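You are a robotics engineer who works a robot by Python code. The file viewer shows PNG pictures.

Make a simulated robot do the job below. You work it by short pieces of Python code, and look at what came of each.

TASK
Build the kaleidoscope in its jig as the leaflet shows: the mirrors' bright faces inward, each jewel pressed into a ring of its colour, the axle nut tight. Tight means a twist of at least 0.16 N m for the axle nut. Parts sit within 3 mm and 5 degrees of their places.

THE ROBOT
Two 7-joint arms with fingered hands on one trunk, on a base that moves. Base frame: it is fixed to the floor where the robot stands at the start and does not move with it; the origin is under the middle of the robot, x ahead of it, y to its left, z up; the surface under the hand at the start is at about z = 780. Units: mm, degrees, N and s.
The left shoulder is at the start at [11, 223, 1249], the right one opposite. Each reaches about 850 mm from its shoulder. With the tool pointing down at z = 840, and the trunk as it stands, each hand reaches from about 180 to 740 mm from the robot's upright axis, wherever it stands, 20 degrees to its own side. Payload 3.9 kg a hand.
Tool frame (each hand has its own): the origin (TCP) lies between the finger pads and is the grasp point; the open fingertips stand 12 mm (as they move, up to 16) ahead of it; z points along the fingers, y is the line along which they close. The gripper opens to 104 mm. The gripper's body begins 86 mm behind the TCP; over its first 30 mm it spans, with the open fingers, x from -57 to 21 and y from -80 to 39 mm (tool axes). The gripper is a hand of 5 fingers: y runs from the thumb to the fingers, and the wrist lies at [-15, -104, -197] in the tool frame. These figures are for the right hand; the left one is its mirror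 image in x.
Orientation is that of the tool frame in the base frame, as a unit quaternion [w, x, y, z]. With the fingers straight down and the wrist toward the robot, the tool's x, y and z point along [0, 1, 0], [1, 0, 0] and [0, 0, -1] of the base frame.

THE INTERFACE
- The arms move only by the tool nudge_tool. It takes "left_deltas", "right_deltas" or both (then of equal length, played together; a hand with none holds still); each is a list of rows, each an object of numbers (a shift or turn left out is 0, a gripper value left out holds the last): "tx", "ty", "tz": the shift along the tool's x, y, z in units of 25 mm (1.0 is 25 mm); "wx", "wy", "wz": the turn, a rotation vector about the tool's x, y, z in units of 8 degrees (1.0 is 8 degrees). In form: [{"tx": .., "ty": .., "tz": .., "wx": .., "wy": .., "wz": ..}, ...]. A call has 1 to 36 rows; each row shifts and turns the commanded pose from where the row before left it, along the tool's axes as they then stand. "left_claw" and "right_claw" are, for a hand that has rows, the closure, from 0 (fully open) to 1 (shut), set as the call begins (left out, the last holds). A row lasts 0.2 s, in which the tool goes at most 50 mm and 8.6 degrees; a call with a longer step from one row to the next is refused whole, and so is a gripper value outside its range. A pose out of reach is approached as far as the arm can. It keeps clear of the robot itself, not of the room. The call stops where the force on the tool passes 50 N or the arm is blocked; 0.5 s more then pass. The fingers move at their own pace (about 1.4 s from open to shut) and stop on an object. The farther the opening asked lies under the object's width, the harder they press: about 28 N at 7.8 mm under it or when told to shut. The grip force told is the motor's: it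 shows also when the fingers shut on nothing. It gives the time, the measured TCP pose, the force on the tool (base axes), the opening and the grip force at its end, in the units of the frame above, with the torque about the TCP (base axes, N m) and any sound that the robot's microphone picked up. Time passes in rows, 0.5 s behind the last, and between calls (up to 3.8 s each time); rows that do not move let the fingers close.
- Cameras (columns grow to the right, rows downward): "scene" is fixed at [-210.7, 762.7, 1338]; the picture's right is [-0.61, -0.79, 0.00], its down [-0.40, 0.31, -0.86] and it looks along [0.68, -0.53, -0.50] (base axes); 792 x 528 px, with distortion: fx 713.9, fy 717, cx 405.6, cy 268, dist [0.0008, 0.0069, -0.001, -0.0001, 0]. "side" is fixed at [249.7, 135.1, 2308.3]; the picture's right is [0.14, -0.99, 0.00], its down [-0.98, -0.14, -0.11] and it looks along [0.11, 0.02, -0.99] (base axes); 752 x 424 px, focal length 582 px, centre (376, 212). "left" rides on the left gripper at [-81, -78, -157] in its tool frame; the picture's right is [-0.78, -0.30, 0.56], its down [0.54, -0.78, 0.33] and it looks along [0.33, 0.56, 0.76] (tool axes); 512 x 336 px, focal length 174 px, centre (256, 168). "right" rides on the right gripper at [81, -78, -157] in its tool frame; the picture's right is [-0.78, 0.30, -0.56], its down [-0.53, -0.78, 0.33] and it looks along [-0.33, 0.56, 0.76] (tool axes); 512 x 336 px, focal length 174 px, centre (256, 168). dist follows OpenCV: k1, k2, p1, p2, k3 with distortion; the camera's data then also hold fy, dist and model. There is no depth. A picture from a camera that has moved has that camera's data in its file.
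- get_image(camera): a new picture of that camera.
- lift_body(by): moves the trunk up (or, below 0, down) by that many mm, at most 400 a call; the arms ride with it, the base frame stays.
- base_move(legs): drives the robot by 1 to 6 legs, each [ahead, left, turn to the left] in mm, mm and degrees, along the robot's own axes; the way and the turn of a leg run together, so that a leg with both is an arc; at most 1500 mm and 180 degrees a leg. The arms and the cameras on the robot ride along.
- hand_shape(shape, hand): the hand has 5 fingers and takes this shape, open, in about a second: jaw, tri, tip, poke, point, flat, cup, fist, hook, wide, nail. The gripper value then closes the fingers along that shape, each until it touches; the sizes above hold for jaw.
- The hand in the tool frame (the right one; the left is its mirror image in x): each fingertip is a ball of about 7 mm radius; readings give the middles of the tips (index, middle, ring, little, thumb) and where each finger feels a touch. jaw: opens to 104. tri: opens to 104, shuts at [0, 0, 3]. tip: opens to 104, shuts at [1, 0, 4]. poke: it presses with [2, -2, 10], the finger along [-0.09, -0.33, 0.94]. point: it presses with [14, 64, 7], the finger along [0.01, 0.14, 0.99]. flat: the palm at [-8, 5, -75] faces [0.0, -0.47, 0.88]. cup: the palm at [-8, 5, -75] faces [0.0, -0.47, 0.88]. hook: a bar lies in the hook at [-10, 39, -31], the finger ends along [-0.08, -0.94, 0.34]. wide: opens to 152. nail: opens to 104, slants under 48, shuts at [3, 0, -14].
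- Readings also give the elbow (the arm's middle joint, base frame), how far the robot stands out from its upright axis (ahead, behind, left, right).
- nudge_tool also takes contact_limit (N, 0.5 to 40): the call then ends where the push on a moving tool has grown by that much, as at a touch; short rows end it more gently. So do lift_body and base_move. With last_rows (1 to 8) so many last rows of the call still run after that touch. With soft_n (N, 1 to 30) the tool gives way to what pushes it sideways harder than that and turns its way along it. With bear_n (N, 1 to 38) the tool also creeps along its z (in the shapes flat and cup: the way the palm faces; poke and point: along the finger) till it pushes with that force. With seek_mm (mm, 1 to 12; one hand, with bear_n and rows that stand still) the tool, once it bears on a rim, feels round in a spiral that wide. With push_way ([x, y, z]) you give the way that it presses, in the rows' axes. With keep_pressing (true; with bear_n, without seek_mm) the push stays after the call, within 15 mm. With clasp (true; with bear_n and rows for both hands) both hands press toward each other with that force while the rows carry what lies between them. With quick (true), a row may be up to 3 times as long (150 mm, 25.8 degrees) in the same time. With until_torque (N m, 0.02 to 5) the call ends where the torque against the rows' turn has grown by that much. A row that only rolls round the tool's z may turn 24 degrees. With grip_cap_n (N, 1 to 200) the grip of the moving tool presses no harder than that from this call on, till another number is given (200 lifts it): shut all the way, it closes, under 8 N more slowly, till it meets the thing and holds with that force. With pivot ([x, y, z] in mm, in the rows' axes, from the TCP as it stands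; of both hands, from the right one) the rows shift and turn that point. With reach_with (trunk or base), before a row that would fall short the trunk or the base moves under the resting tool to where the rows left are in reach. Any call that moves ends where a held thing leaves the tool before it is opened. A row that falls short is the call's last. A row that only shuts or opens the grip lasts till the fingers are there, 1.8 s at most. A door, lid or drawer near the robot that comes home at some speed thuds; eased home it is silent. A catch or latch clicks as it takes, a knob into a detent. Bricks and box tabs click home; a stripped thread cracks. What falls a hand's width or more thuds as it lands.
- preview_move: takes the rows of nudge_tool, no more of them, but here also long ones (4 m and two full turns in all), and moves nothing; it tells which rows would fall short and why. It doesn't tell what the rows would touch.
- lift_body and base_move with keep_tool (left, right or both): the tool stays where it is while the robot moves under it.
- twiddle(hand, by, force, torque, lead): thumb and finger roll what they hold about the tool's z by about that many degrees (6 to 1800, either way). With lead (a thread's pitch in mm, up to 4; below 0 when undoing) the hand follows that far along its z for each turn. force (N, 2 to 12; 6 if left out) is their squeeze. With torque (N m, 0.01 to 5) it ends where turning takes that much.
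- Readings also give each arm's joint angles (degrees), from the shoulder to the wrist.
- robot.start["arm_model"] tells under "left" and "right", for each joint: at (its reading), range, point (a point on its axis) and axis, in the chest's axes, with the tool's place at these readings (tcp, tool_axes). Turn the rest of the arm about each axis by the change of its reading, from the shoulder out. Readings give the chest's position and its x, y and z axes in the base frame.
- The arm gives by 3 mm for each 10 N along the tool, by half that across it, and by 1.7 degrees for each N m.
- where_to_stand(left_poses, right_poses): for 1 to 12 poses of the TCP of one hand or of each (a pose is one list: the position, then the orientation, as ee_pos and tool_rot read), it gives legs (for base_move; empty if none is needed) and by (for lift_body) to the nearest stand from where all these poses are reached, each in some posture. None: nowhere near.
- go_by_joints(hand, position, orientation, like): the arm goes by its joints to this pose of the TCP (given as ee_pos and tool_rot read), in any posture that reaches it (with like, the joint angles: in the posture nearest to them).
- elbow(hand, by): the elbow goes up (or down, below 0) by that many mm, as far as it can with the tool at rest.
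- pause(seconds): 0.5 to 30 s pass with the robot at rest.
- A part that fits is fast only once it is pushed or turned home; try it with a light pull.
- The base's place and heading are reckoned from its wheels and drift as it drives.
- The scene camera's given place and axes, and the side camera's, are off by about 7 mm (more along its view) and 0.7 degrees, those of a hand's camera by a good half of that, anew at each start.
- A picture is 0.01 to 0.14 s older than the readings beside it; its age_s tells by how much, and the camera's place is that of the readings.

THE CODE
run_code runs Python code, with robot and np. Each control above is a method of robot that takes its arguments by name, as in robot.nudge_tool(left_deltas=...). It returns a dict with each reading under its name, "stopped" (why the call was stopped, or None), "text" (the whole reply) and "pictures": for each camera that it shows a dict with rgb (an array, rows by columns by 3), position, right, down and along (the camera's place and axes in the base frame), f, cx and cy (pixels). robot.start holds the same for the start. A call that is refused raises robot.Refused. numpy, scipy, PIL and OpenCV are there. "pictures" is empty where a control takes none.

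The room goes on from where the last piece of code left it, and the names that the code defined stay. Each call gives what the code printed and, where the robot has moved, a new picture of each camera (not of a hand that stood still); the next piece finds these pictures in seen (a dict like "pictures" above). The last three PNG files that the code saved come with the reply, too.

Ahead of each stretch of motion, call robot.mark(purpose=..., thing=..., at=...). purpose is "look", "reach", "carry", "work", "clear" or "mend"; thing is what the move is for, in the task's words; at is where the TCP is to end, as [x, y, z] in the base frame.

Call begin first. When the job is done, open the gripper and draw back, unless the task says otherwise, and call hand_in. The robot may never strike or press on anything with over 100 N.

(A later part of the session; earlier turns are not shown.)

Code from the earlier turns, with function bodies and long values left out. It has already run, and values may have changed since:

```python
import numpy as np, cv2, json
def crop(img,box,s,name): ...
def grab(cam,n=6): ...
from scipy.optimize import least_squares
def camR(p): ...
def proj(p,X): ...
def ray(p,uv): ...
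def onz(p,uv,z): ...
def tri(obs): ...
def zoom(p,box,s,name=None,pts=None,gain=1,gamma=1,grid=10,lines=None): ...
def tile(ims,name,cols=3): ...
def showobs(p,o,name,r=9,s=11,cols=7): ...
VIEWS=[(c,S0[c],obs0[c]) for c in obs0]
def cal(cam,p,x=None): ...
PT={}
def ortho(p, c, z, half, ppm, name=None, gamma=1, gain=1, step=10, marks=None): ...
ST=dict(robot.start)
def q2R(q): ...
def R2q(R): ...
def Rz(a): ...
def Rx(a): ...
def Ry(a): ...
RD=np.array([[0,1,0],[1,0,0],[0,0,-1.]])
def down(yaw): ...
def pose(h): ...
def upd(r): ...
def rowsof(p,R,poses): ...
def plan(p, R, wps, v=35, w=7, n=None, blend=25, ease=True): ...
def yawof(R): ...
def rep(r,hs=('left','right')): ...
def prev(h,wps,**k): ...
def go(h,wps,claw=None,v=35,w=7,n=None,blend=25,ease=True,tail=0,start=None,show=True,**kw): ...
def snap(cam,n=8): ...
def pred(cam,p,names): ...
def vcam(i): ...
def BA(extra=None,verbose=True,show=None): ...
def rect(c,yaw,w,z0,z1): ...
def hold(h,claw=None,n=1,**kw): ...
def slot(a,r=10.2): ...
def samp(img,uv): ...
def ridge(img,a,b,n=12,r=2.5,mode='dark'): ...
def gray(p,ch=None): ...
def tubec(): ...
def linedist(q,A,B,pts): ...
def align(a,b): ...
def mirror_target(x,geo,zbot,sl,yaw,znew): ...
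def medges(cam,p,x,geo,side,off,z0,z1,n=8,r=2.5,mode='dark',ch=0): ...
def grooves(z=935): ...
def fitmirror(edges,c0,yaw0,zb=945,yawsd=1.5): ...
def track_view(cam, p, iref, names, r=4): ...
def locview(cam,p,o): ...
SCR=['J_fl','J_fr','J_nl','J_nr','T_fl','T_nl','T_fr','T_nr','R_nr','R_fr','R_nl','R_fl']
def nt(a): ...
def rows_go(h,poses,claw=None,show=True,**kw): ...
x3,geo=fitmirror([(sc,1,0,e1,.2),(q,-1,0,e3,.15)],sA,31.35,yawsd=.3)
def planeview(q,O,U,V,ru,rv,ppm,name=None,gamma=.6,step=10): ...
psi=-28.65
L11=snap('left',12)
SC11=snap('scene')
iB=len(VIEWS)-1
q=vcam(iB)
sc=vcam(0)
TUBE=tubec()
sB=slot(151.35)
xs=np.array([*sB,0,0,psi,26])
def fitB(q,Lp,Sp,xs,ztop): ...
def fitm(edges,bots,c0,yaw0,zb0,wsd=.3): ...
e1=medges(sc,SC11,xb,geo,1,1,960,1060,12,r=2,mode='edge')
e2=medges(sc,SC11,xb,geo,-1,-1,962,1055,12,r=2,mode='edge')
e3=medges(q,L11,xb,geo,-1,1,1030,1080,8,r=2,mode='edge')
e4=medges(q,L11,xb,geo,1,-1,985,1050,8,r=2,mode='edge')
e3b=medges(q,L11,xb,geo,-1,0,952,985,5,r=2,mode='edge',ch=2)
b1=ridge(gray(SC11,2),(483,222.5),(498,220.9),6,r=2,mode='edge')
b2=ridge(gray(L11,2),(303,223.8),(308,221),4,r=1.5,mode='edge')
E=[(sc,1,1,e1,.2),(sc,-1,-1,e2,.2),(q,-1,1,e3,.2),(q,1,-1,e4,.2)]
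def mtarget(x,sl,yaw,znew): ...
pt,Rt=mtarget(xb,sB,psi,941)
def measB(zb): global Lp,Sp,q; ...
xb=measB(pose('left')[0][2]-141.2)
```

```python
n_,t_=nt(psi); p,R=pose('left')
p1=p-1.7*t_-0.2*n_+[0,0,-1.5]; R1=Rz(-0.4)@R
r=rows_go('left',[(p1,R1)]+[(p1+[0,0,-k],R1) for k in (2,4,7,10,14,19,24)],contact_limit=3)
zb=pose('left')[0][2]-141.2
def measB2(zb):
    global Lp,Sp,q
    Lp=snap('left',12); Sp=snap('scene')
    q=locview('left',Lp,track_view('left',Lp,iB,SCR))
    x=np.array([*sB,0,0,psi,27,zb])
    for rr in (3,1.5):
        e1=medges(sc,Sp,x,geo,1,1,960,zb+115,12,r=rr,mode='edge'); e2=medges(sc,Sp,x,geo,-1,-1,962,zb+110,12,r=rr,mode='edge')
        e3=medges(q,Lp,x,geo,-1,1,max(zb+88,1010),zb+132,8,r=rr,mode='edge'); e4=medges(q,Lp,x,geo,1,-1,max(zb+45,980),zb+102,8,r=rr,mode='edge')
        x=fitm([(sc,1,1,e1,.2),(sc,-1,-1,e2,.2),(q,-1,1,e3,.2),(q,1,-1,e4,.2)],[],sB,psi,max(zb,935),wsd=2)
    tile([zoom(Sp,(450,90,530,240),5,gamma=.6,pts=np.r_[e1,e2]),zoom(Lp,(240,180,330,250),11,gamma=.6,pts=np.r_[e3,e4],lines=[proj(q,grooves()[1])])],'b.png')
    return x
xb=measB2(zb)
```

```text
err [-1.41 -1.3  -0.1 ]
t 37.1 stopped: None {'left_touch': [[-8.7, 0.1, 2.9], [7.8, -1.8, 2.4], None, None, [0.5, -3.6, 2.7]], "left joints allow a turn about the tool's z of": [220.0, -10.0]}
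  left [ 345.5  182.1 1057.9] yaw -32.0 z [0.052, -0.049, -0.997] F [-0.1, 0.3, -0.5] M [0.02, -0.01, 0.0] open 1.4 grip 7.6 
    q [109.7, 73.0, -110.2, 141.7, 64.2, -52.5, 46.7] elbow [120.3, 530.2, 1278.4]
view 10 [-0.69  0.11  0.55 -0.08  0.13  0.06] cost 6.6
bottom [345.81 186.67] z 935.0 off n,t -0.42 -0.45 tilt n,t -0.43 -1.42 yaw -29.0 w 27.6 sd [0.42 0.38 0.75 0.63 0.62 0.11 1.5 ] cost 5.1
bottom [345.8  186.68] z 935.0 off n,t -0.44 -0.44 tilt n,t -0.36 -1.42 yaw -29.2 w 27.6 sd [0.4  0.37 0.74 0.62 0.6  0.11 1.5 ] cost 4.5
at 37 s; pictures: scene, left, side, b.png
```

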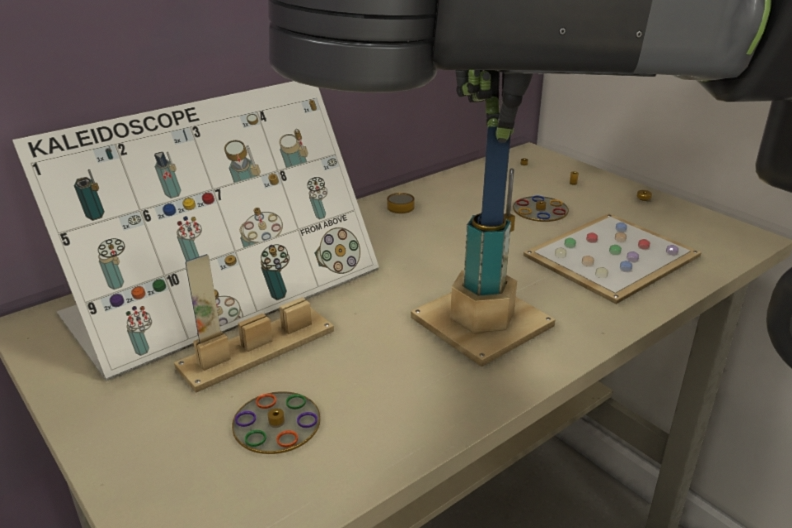

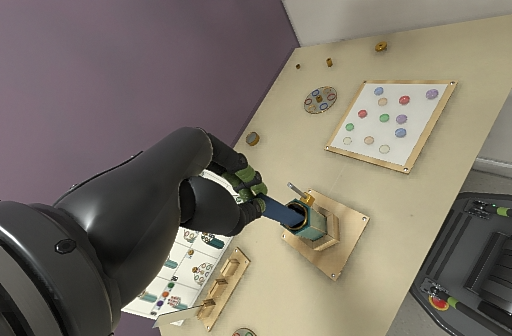

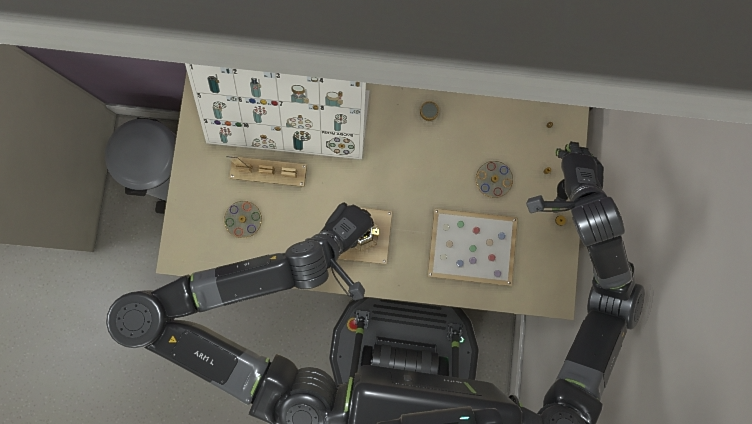

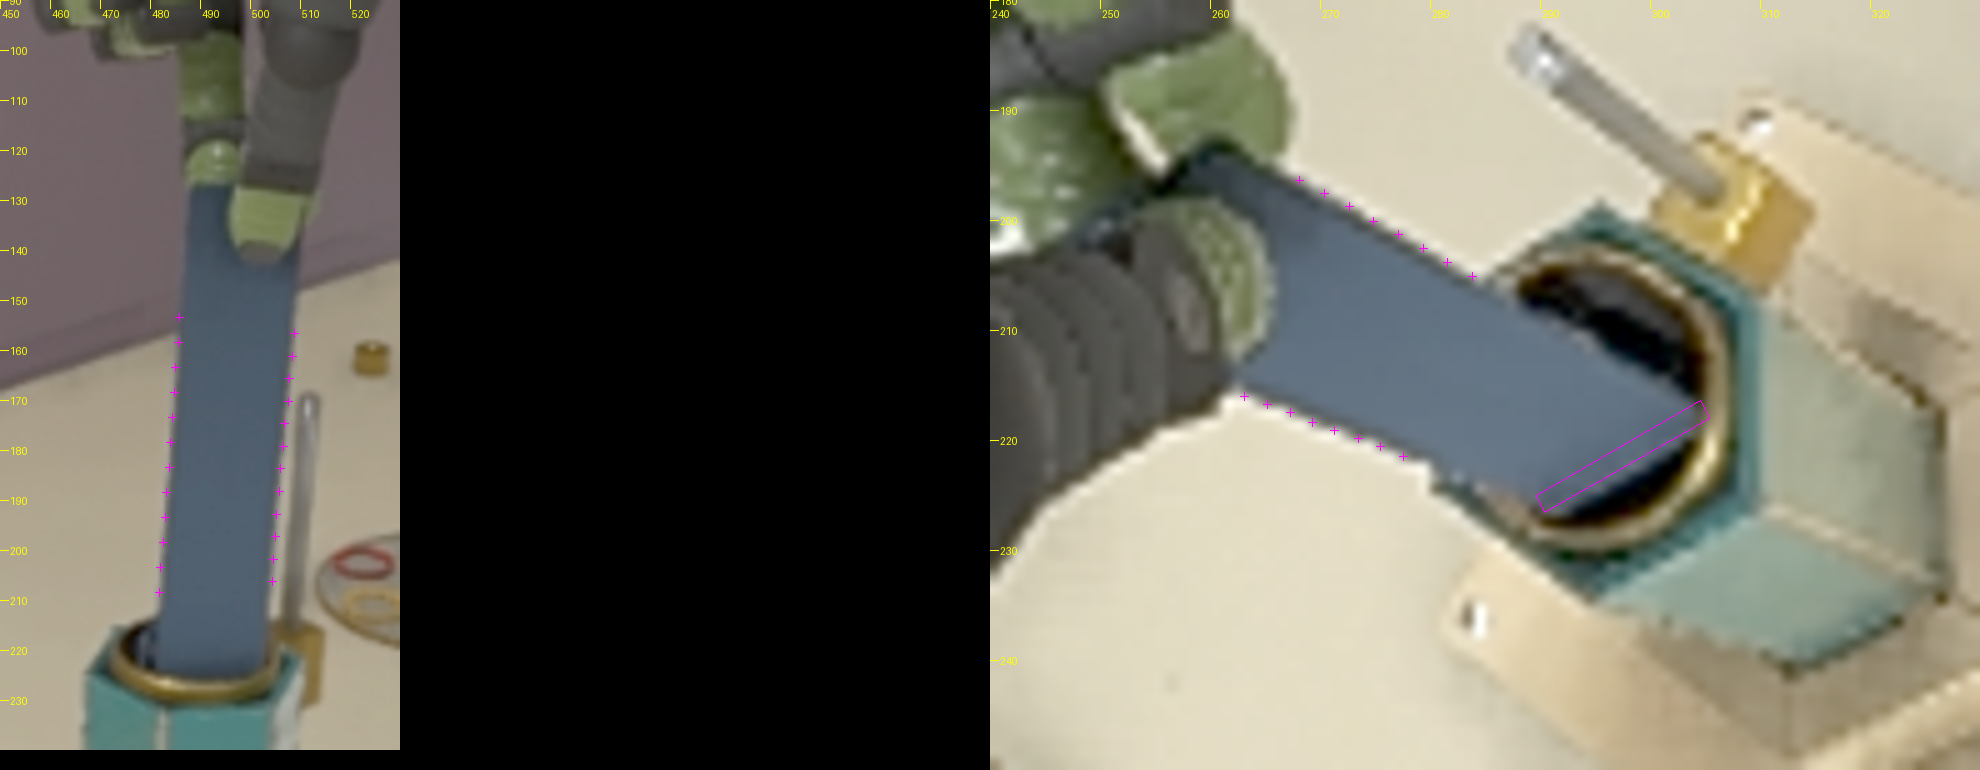

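```python
p,R=pose('left'); p1=p+1.5*t_+0.6*n_
r=rows_go('left',[(p+(p1-p)*min(1,k/20)+[0,0,-k],R) for k in np.linspace(5,p[2]-959,19)],contact_limit=4); print(r['left_fingertips'])
L12=snap('left',8); SC12=snap('scene')
tile([zoom(SC12,(440,130,550,245),7,gamma=.6),zoom(L12,(220,150,330,260),7,gamma=.5)],'b.png')
```

```text
err [-0.25  0.57  0.8 ]
t 41.4 stopped: None {'left_touch': [[-9.3, 0.5, 2.1], [9.0, -0.1, 2.8], None, None, [1.0, -2.3, 2.8]], "left joints allow a turn about the tool's z of": [20.0, -110.0]}
  left [346.5 183.7 959.8] yaw -32.0 z [0.052, -0.049, -0.997] F [-0.8, -0.3, 0.3] M [0.0, -0.03, 0.01] open 1.4 grip 7.5 
    q [93.6, 70.4, -117.3, 138.0, 37.6, -43.9, 57.3] elbow [138.8, 525.2, 1241.9]
[[-8.8, 5.3, 2.7], [7.9, 3.9, 2.9], [24.9, -4.7, -65.4], [36.7, -4.9, -71.2], [-0.6, -8.5, 2.2]]
at 41 s; pictures: scene, left, side, b.png
```

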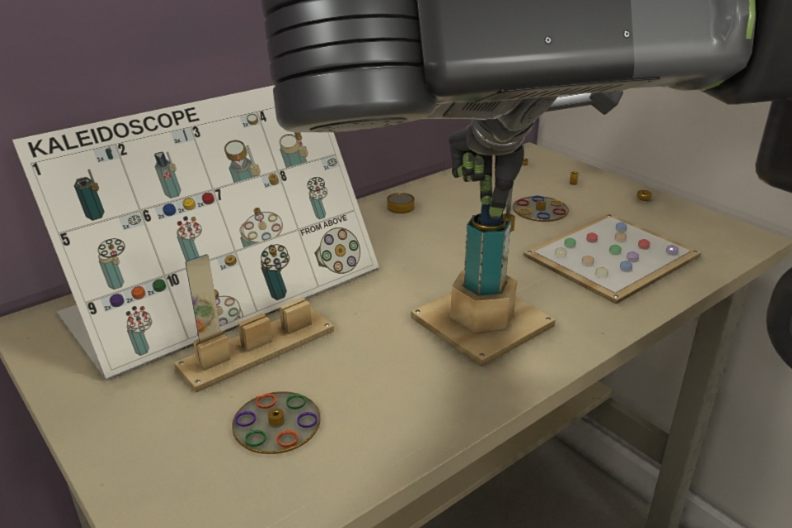

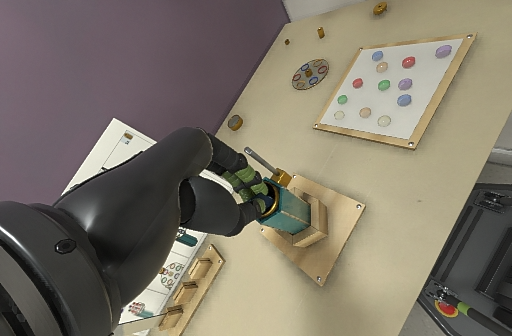

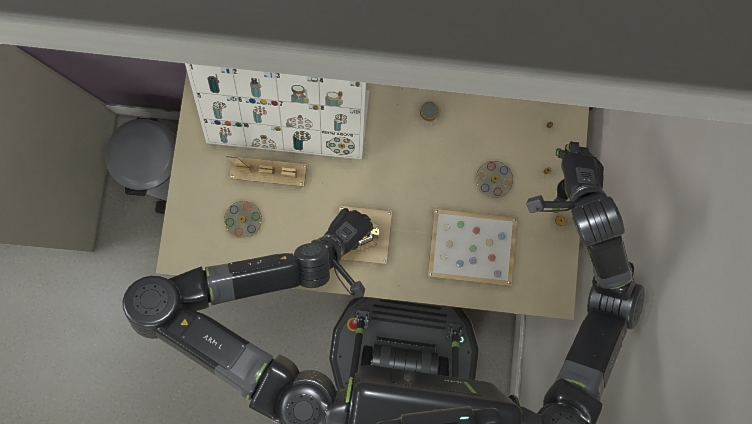

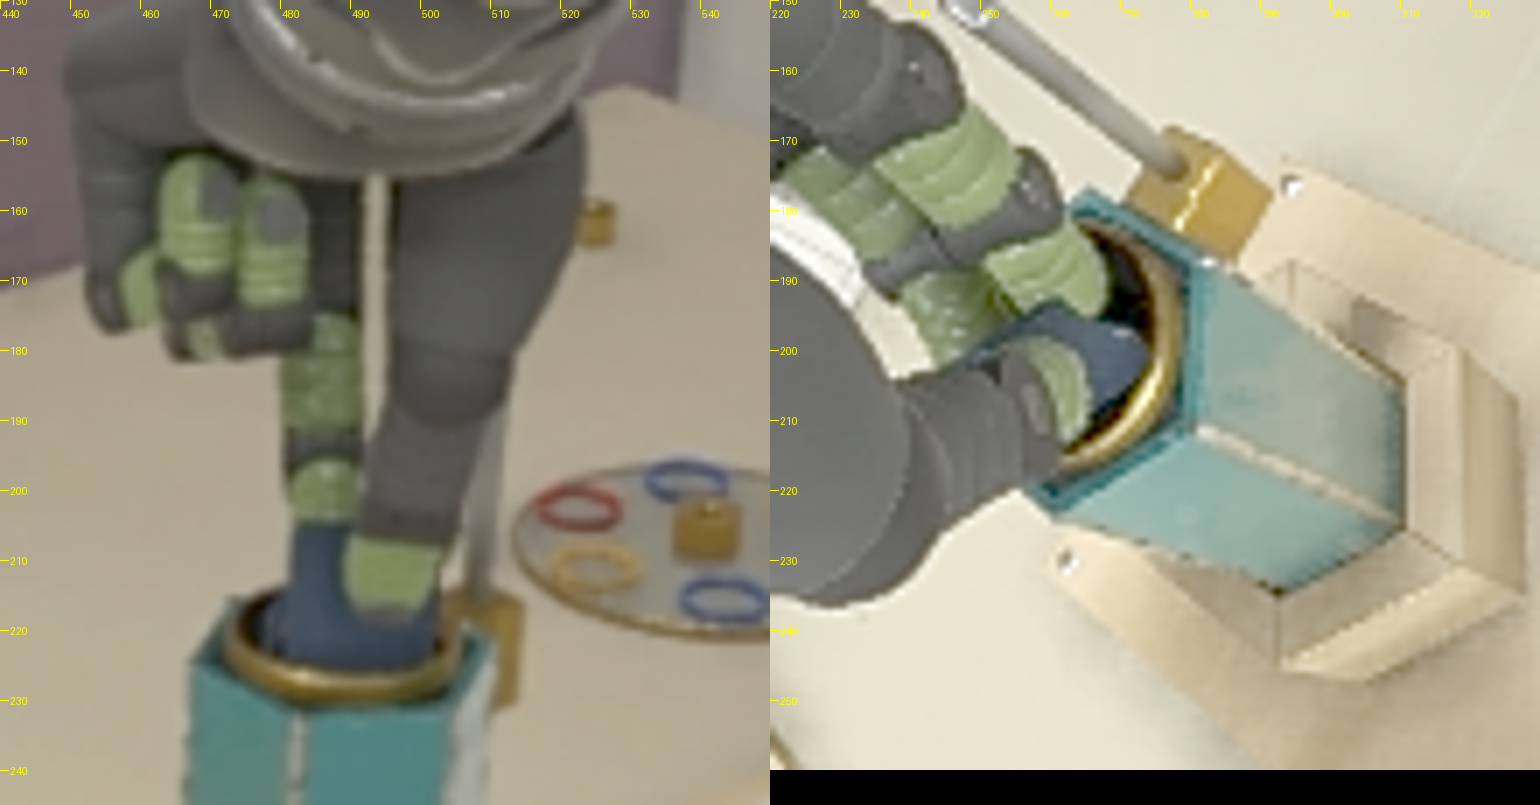

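```python
RM=Rz(1.5)@Ry(-3.0)@RD  # compromise of both grips: tool z leans 3 deg toward the fingers' side
print(RM[:,2],yawof(RM))
robot.mark(purpose='clear',thing='second mirror',at=[435,270,965])
p,R=pose('left')
poses=[(p,R)]*3+plan(p,R,[(p+[10,22,10],R),((437,272,962),Rz(-3)@RM)],v=25,w=6)
r=rows_go('left',poses,claw=0.8)
L13=snap('left',12); SC13=snap('scene')
q=locview('left',L13,track_view('left',L13,4,SCR))
ortho(q,TUBE,946,30,14,'a.png',gamma=.6,gain=2,step=5,marks=grooves())
zoom(SC13,(440,160,540,245),8,'b.png',gamma=.6)
```

```text
[ 0.05  0.   -1.  ] 1.5
err [ 0.7  1.1 -1.2]
t 45.2 stopped: None {"left joints allow a turn about the tool's z of": [30.0, -110.0]}
  left [437.7 273.1 960.8] yaw -1.4 z [0.052, -0.008, -0.999] F [-1.0, 0.3, -0.5] M [-0.01, -0.03, 0.02] open 20.5 grip 0.0 
    q [94.4, 68.6, -113.6, 124.1, 39.7, -54.6, 73.9] elbow [149.9, 522.5, 1245.3]
view 4 [ 0.85 -0.02  0.8  -0.05 -0.06  0.07] cost 2.5
at 45 s; pictures: scene, left, side, a.png, b.png
```

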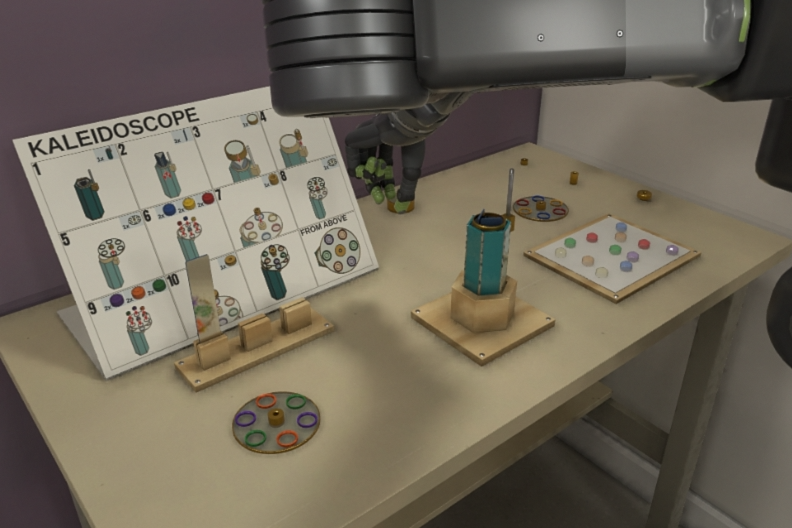

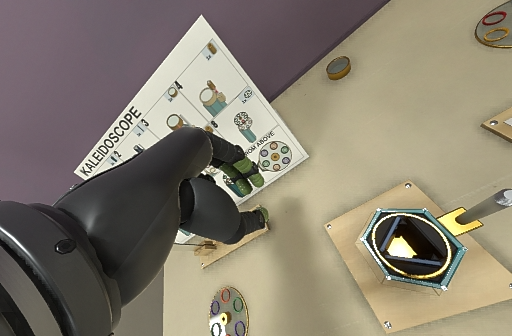

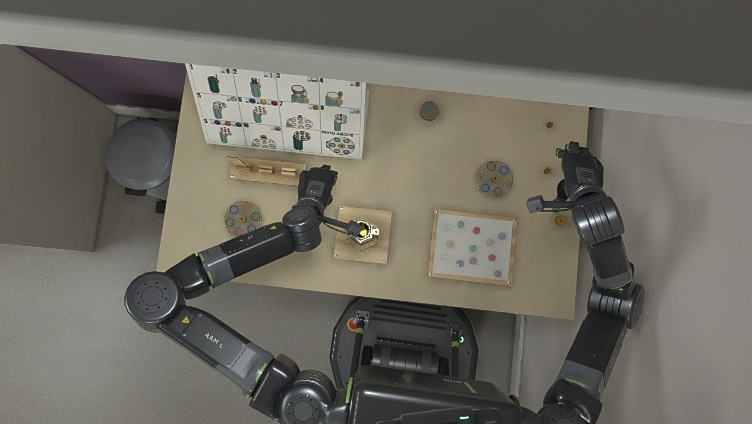

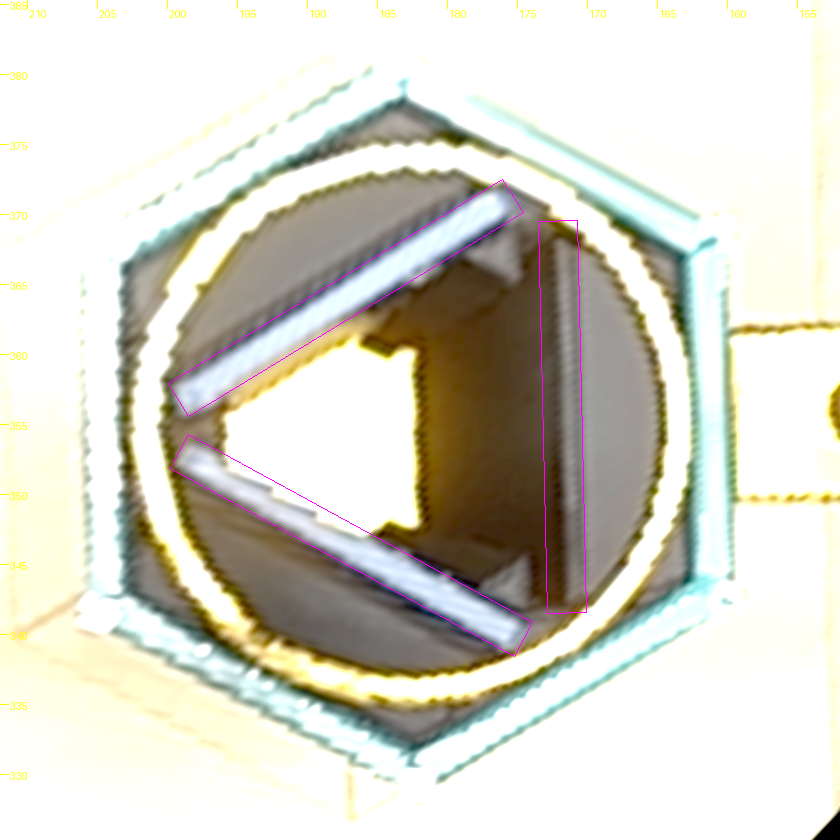

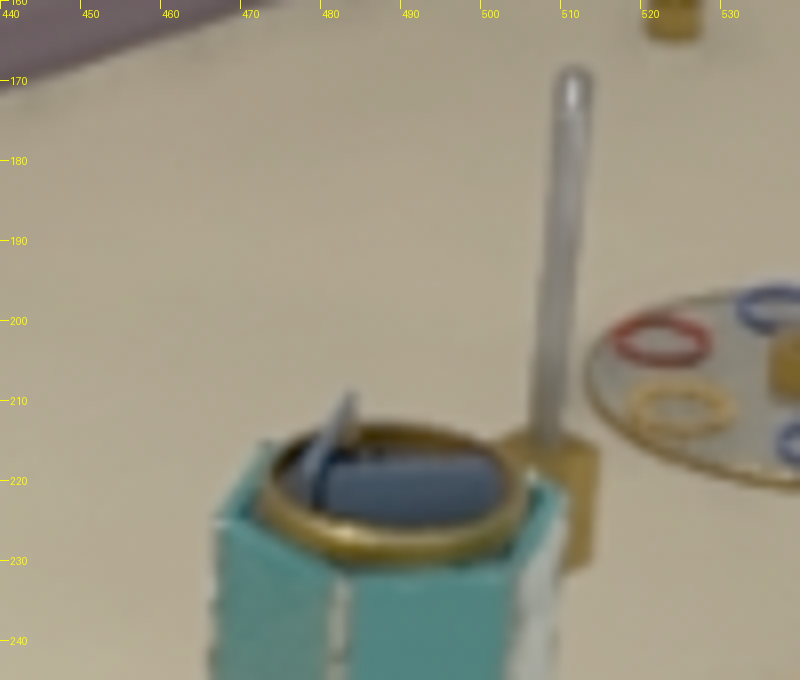

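```python
RC=(PT['R_fr']+PT['R_nl'])/2; m1=RC[:2]+60*nt(1.3)[1][:2]; print(m1)
robot.mark(purpose='reach',thing='third mirror',at=[*m1,936])
r=go('left',[((m1[0],m1[1]-55,942),RM),((m1[0],m1[1],935.5),None)],v=36)
L14=snap('left',8)
q=locview('left',L14,track_view('left',L14,5,SCR)); p,R=pose('left'); ft=p+np.array(ST['left_fingertips'])@R.T
zoom(L14,(190,150,330,280),8,'a.png',pts=proj(q,ft),lines=[proj(q,rect(m1,1.3,26,828,940))])
```

```text
[486.41 514.28]
rows 9 err [-0.41  0.22  1.  ] rot err [ 0.2   0.   -0.04]
t 47.6 stopped: None {"left joints allow a turn about the tool's z of": [0.0, 0.0]}
  left [486.  514.5 936.5] yaw 1.5 z [0.052, 0.005, -0.999] F [1.8, -0.3, 0.4] M [0.0, -0.02, 0.01] open 20.5 grip 0.0 
    q [94.4, 79.2, -116.7, 87.4, 79.3, -28.5, 18.0] elbow [92.0, 544.9, 1247.0]
view 3 [ 0.13 -0.23 -0.47 -0.04 -0.08 -0.01] cost 2.1
at 48 s; pictures: scene, left, side, a.png
```

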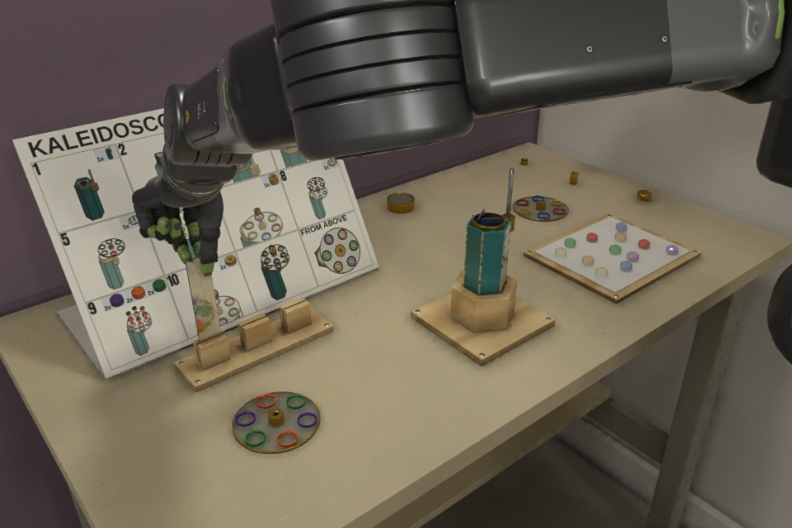

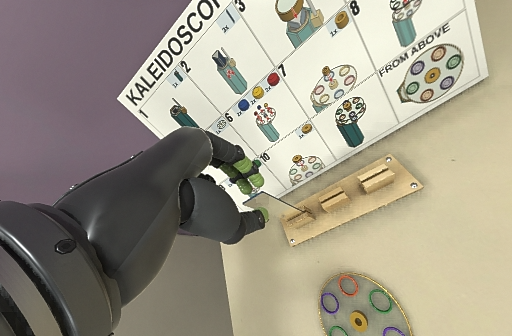

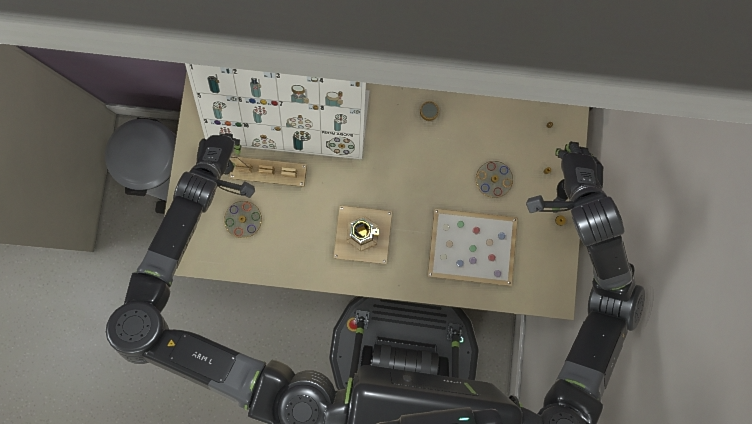

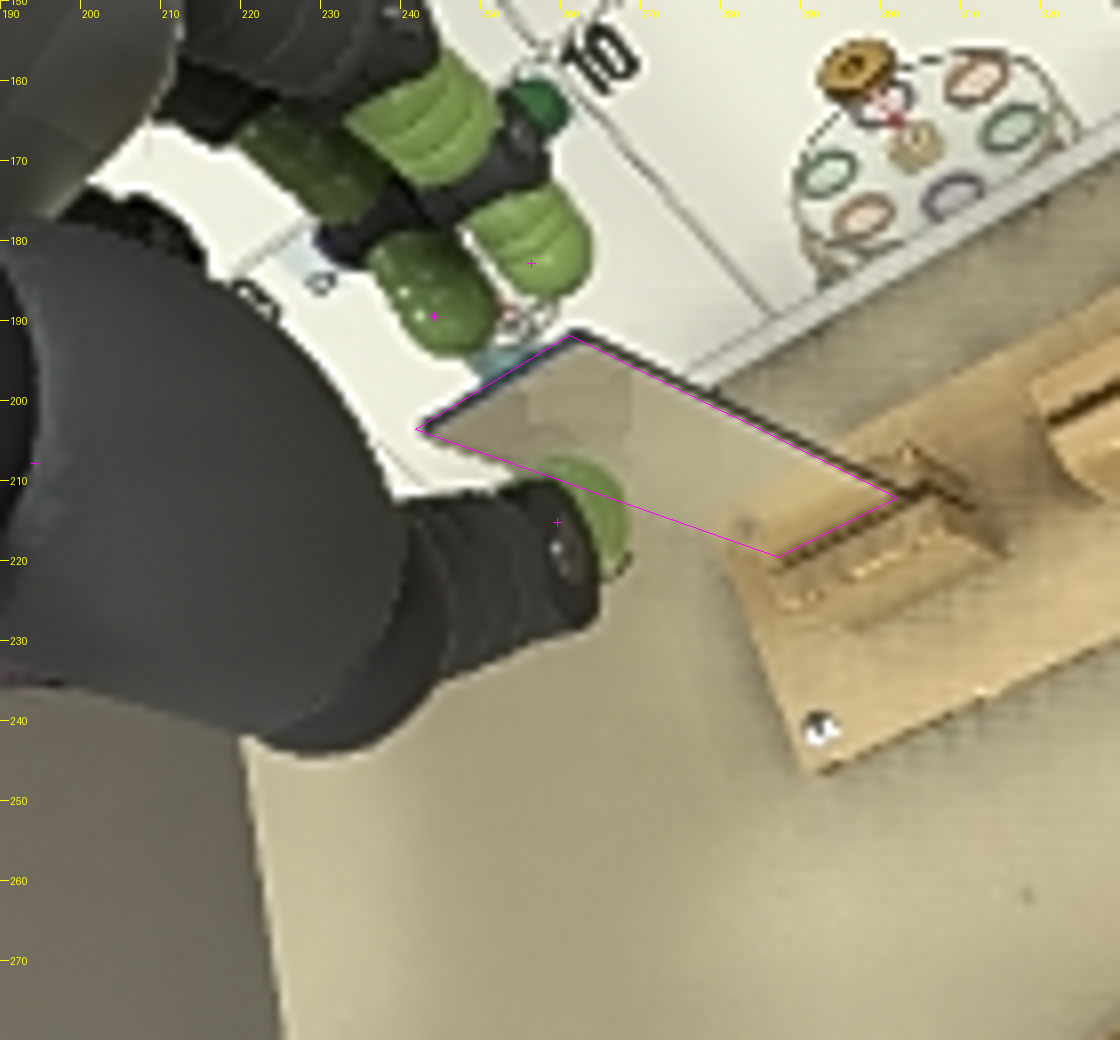

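```python
sC=slot(271.35); psi=-88.65
p,R=pose('left')
wps=[(p+[0,0,65],R),((395,290,1106),Rz(-60)@RM),((*sC,1103),Rz(psi)@RM),((*sC,p[2]-793.5+950),None)]
pv=robot.preview_move(left_deltas=rowsof(p,R,plan(p,R,wps,v=25,w=5.5,blend=22))); print(pv['text'])
assert pv['text'].startswith('every row')
r=hold('left',claw=1,n=3,grip_cap_n=7.5)
assert r.get('left_touch') and sum(t is not None for t in r['left_touch'])>=3
zg=pose('left')[0][2]
robot.mark(purpose='carry',thing='third mirror',at=[*sC,1002])
r=go('left',wps,v=25,w=5.5,blend=22); print(r['left_fingertips'])
L15=snap('left',12); SC15=snap('scene')
o=pred('left',L15,SCR+['axle']); print({k:(float(a),float(b)) for k,(a,b) in o.items()})
showobs(L15,o,'a.png',r=8,s=12,cols=5); q=cal('left',L15)
tile([zoom(SC15,(450,80,530,240),5,gamma=.6,lines=[proj(sc,grooves()[2])]),zoom(L15,(240,180,330,250),11,gamma=.5,lines=[proj(q,grooves()[2])])],'b.png')
```

```text
every row is in reach
left fingertips at the last pose, as now bent (base frame): [[348.0, 154.0, 1090.0], [365.0, 154.0, 1090.0], [381.0, 183.0, 1149.0], [392.0, 185.0, 1155.0], [355.0, 189.0, 1089.0]]
t 49.4 stopped: None {'left_mean force': [0.24, -0.03, 0.19], 'left_touch': [[-7.8, -1.2, 4.0], [8.8, -0.4, 4.1], None, None, [1.3, -3.0, 3.7]], 'right_mean force': [0.09, -0.14, 0.1], "left joints allow a turn about the tool's z of": [0.0, 0.0]}
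  left [486.5 514.8 936.1] yaw 1.5 z [0.052, 0.005, -0.999] F [0.5, 0.1, -0.1] M [0.0, -0.04, 0.02] open 0.0 grip 8.0 
    q [94.3, 79.1, -116.7, 87.3, 79.3, -28.3, 18.0] elbow [92.0, 540.3, 1245.9]
  tips [[-7.9, 4.8, 4.0], [9.2, 4.0, 3.5], [25.4, -6.0, -60.8], [35.4, -8.1, -67.2], [1.2, -8.5, 3.0]]
rows 22 err [-0.38 -0.47 -0.4 ] rot err [-0.22  0.3   0.12]
t 54.3 stopped: None {'left_touch': [[-8.7, -0.2, 4.1], [7.7, -0.8, 4.3], None, None, [0.7, -3.1, 2.7]], "left joints allow a turn about the tool's z of": [160.0, -210.0]}
  left [ 355.2  171.3 1092.6] yaw -87.0 z [-0.003, -0.056, -0.998] F [-0.2, 0.1, 0.1] M [-0.02, 0.0, -0.01] open 0.0 grip 7.6 
    q [108.2, 65.0, -103.7, 117.8, 124.4, -57.4, -43.2] elbow [160.6, 512.3, 1290.0]
[[-9.0, 5.1, 4.3], [8.4, 4.0, 4.0], [24.7, -4.5, -65.9], [37.2, -6.2, -70.7], [-0.3, -7.7, 3.2]]
{'J_fl': (317.1, 275.8), 'J_fr': (295.6, 221.1), 'J_nl': (376.3, 256.9), 'J_nr': (341.9, 199.8), 'T_fl': (275.4, 185.7), 'T_nl': (325.4, 157.4), 'T_fr': (258.6, 140.2), 'T_nr': (296.9, 113.2), 'axle': (286.0, 201.6)}
at 54 s; pictures: scene, left, side, a.png, b.png
```

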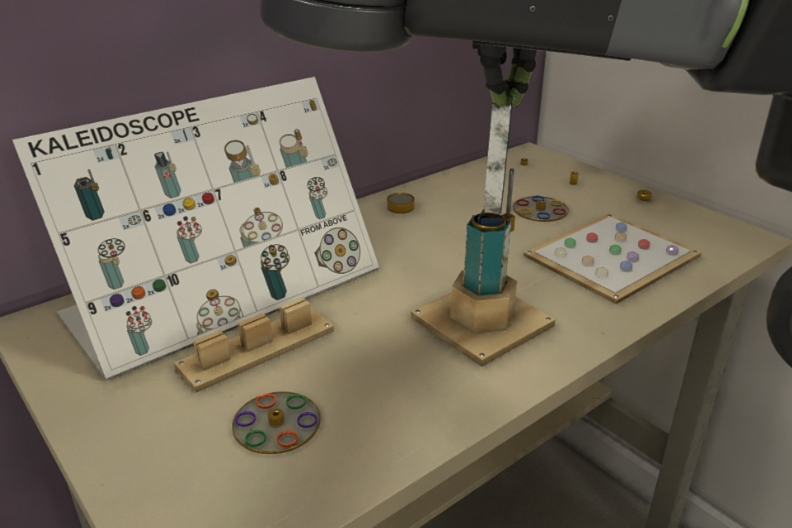

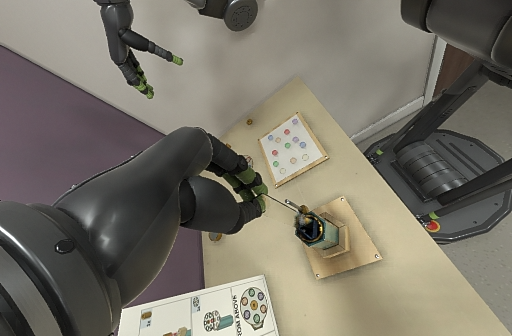

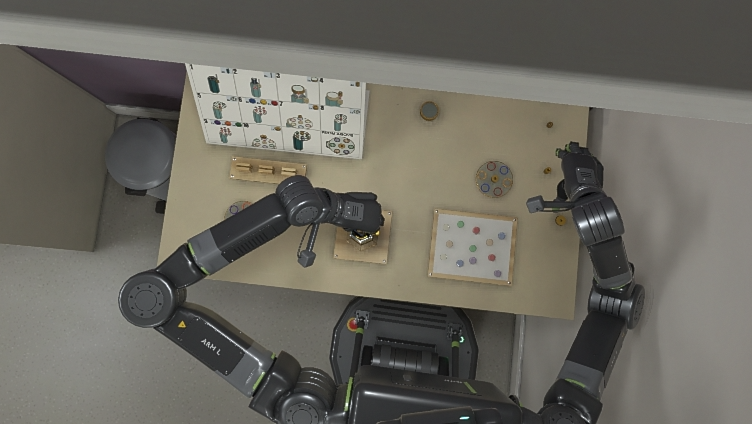

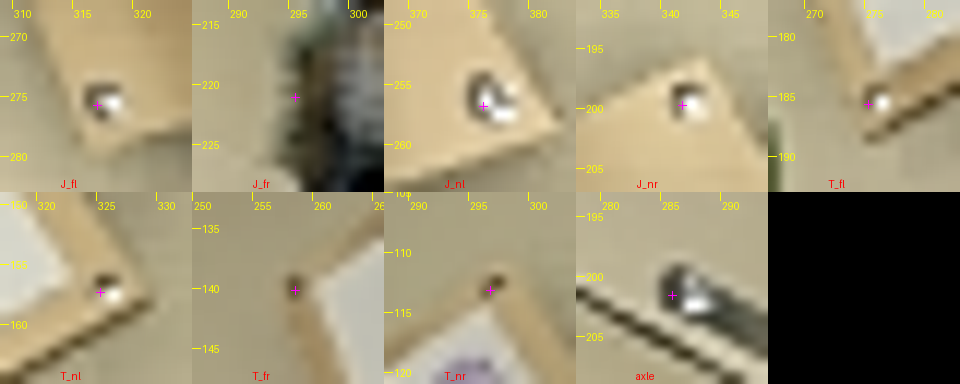

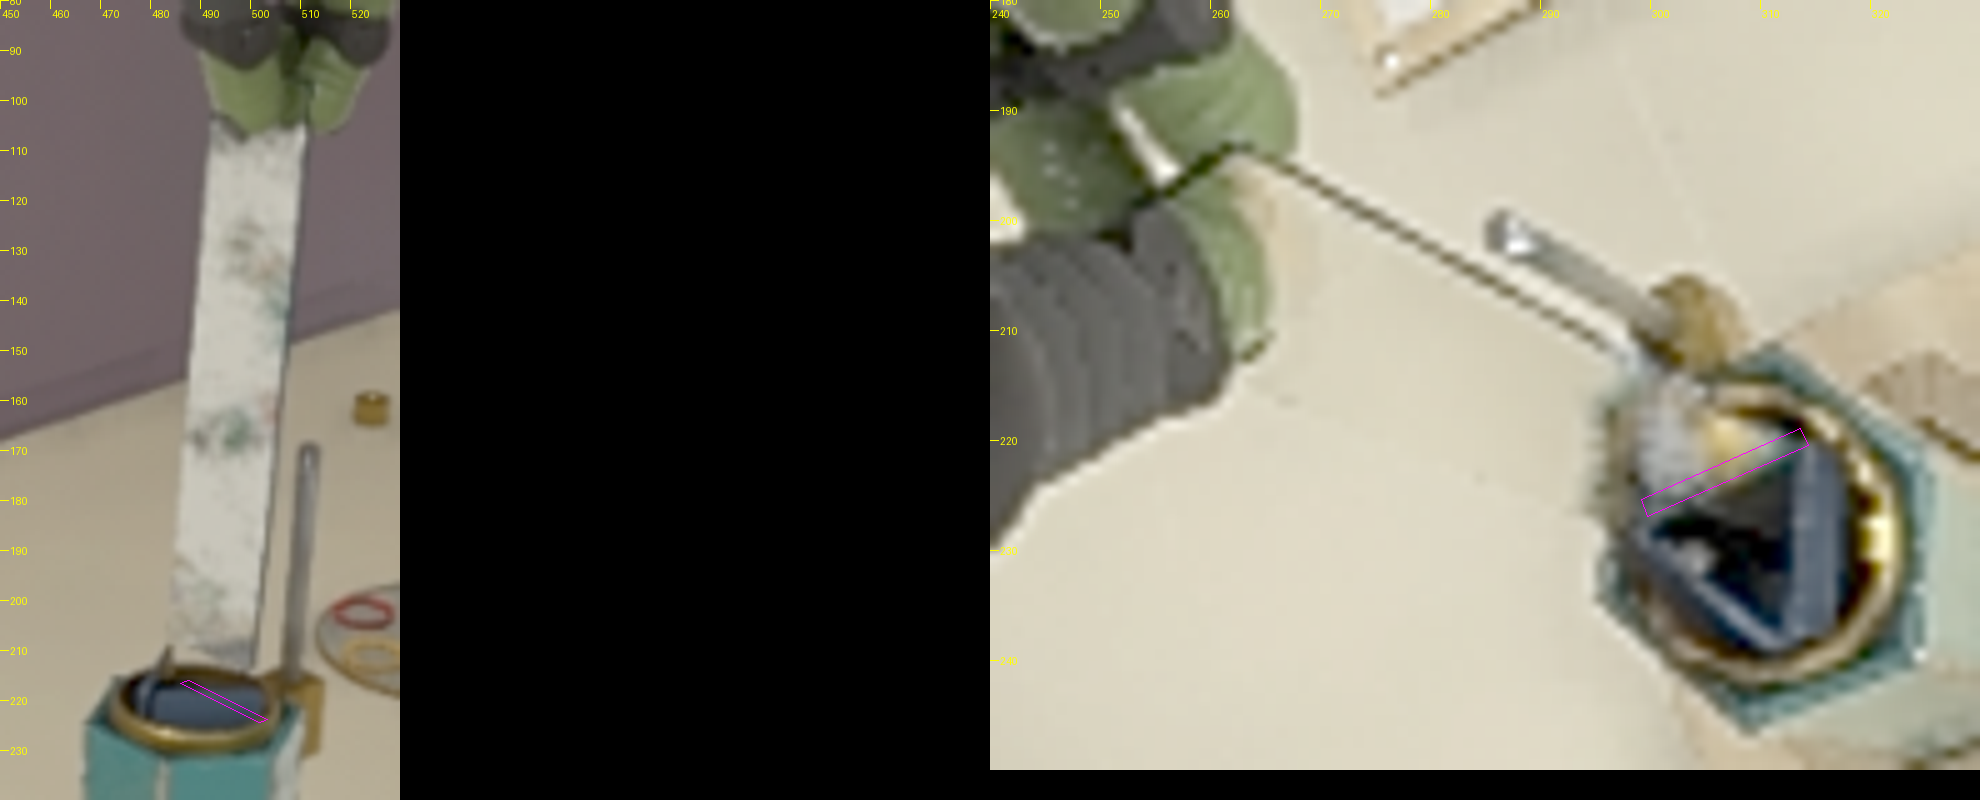

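```python
VIEWS.append(('left',L15,{'J_fl':(317.6,275.4),'J_nl':(377.0,256.3),'J_nr':(342.4,199.4),'T_fl':(275.8,185.4),'T_nl':(325.8,157.0),'T_fr':(258.9,140.0),'T_nr':(297.3,112.9),'axle':(287.0,201.1)}))
iC=len(VIEWS)-1
BA(show=['axle','H0','J_fl','J_nr']); q=vcam(iC); sc=vcam(0); TUBE=tubec(); sC=slot(271.35); print(TUBE,sC)
e1=ridge(gray(SC15,0),(507,150),(501.3,207),12,r=1.5); e2=ridge(gray(SC15,1),(491.3,112),(488,150),8,r=2,mode='edge')
e3=ridge(gray(L15,0),(269,196.3),(295,211),10,r=2)
b2=ridge(gray(L15,1),(304,226),(312,222),6,r=2,mode='edge'); b1=ridge(gray(SC15,0),(495,213),(499,214),3,r=1.5,mode='edge')
E=[(sc,-1,0,e1,.2),(sc,1,-1,e2,.3),(q,-1,0,e3,.15)]
xc=fitm(E,[(q,-1,b2,.3)],sC,psi,950,wsd=.3)
def outline(x,o=-1):
    up=np.array([x[2],x[3],140.]);up/=np.linalg.norm(up); n=nt(x[4])[0]; n=n-up*(n@up); t=np.cross(up,n); B=np.array([x[0],x[1],x[6]])
    return [B+s*x[5]/2*t+o*n+h*up for s,h in[(1,0),(-1,0),(-1,146.5),(1,146.5),(1,0)]]
tile([zoom(SC15,(470,190,520,235),16,gamma=.8,pts=np.r_[e1,e2],lines=[proj(sc,outline(xc))]),zoom(L15,(245,185,330,245),12,gamma=.8,pts=np.r_[e3,b2],lines=[proj(q,outline(xc))])],'b.png')
p,R=pose('left'); print('top in tool',R.T@(np.mean(outline(xc,0)[2:4],0)-p))
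zoom(SC15,(470,190,520,235),16,'a.png',gamma=1,gain=1.3)
```

```text
scene [ 4.36 -1.35 -5.78  0.15 -0.14  0.11] [1.8  2.21 2.08 0.08 0.11 0.08]
side [ 0.29 -3.5  -6.56 -0.14 -0.08 -0.37] [2.68 3.14 3.14 0.12 0.1  0.12]
left [ 0.75  2.72  6.34  0.27 -0.21  0.26] [1.25 0.9  1.61 0.1  0.09 0.11]
right [ 0.12  0.08 -4.47  0.09 -0.06 -0.06] [1.63 1.5  2.12 0.16 0.17 0.15]
 view 2 left [ 0.49  0.01  0.02  0.01 -0.07 -0.  ]
 view 3 right [ 0.01  0.01 -0.09  0.03 -0.02 -0.02]
 view 4 left [-0.19  0.88 -0.04 -0.03  0.16  0.05]
 view 5 left [ 0.21 -0.22 -0.17 -0.01 -0.03  0.07]
 view 6 left [-0.16 -0.18  0.15 -0.04  0.03  0.02]
 view 7 left [-0.09 -0.09  0.08  0.05 -0.08 -0.01]
 view 8 left [-0.22 -0.21 -0.14 -0.04  0.03 -0.  ]
 view 9 left [ 0.38  0.08  0.35  0.12 -0.1  -0.04]
 view 10 left [-0.33  0.06 -0.12  0.01  0.01 -0.02]
H0 [382.1 182.8 934.6] [0.6 0.6 2.3]
J_fl [416.  246.5 794.7] [0.7 0.6 2.3]
J_nr [293.5 118.  794.6] [0.7 0.7 2.3]
axle [355.2 147.7 997.8] [0.6 0.6 2.1]
rms 0.13542073515604647
[(7, 'left', 'H5', array([ 0.06, -0.81]))]
[354.7  182.31] [354.94 172.11]
bottom [355.05 177.56] z 949.7 off n,t -5.45 0.24 tilt n,t 8.96 4.26 yaw -80.6 w 26.5 sd [0.56 0.55 3.35 4.1  2.55 0.71 1.55] cost 18.3
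top in tool [ 4.34  3.39 -3.03]
at 54 s; pictures: a.png
```

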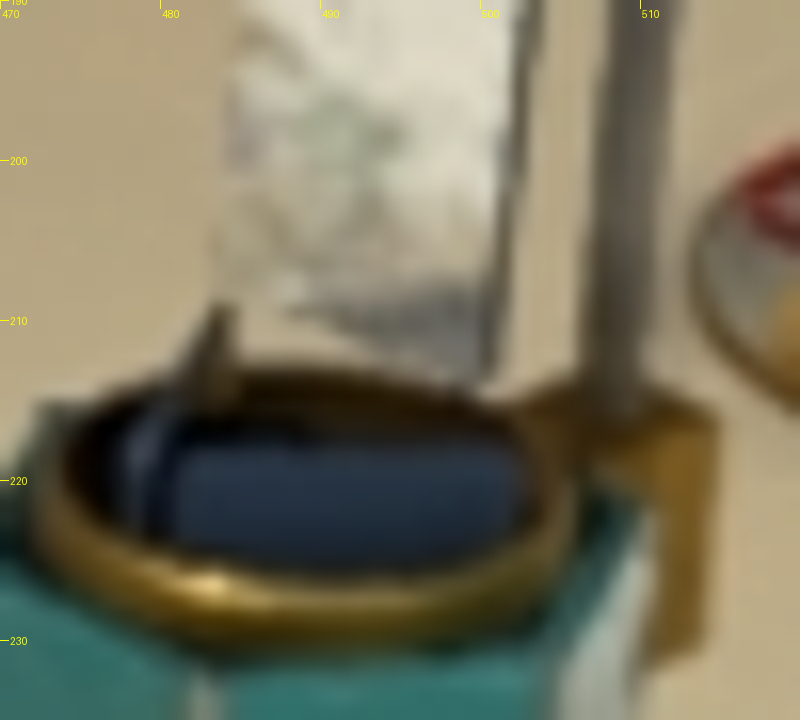

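```python
def fitm2(edges,bots,pts,c0,yaw0,zb0,yawp,topp):
    def res(x):
        up=np.array([x[2],x[3],140.]);up/=np.linalg.norm(up); n=nt(x[4])[0]; n=n-up*(n@up); t=np.cross(up,n); B=np.array([x[0],x[1],x[6]])
        G=lambda s,o,h:B+s*x[5]/2*t+o*n+h*up
        r=[linedist(q,G(s,o,0),G(s,o,140),P_)/sd for q,s,o,P_,sd in edges]+[linedist(q,G(1,o,0),G(-1,o,0),P_)/sd for q,o,P_,sd in bots]+[(proj(q,[G(s,o,h)])[0]-uv)/sd for q,s,o,h,uv,sd in pts]
        return np.r_[np.concatenate(r),(x[4]-yawp)/2,(x[5]-26.3)/.3,(x[6]-zb0)/1,(G(0,0,146.5)-topp)[:2]/1.2]
    s=least_squares(res,[c0[0],c0[1],0,0,yaw0,26,zb0],loss='soft_l1'); x=s.x; n,t=[a[:2] for a in nt(yaw0)]; d=x[:2]-c0
    print('bottom',x[:2],'z %.1f'%x[6],'off n,t %.2f %.2f'%(d@n,d@t),'tilt n,t %.2f %.2f'%(x[2:4]@n,x[2:4]@t),'yaw %.1f w %.1f'%(x[4],x[5]),'sd',np.sqrt(np.diag(np.linalg.inv(s.jac.T@s.jac))),'cost %.1f'%s.cost); print(np.round(s.fun,1)); return x
b1=ridge(gray(SC15,0),(492,211),(497,213),4,r=1.2,mode='edge')
topp=p+R@np.array([0,-1.7,-3.5])
xc=fitm2(E,[(q,-1,b2,.4),(sc,-1,b1,.3)],[(q,-1,0,146.5,(262.4,193.2),.4)],sC,psi,950,-84.5,topp)
tile([zoom(SC15,(470,190,520,235),16,gamma=.8,pts=np.r_[e1,e2,b1],lines=[proj(sc,outline(xc))]),zoom(L15,(245,185,330,245),12,gamma=.8,pts=np.r_[e3,b2],lines=[proj(q,outline(xc))])],'b.png')
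print('top in tool',R.T@(np.mean(outline(xc,0)[2:4],0)-p))
```

```text
bottom [355.28 177.06] z 948.2 off n,t -4.94 0.46 tilt n,t 5.20 1.35 yaw -81.9 w 26.5 sd [0.45 0.41 0.53 0.54 1.35 0.41 0.45] cost 20.2
[ 2.   0.4  0.3 -0.2  1.7  0.9  1.6  0.8  0.7 -0.1 -0.6 -1.4 -0.  -0.6  0.2  0.3 -0.  -0.2 -0.3 -0.6  0.7  0.  -0.   0.3 -0.4 -0.4 -0.5 -0.8 -0.5 -1.2 -3.9
 -4.1  0.2  0.4  0.6  0.7 -3.   0.6  0.6  0.7  0.7 -0.2  1.3  0.8 -1.8  1.4 -1.3]
top in tool [ 1.63 -0.16 -2.06]
at 54 s; pictures: none, as the robot has not moved
```

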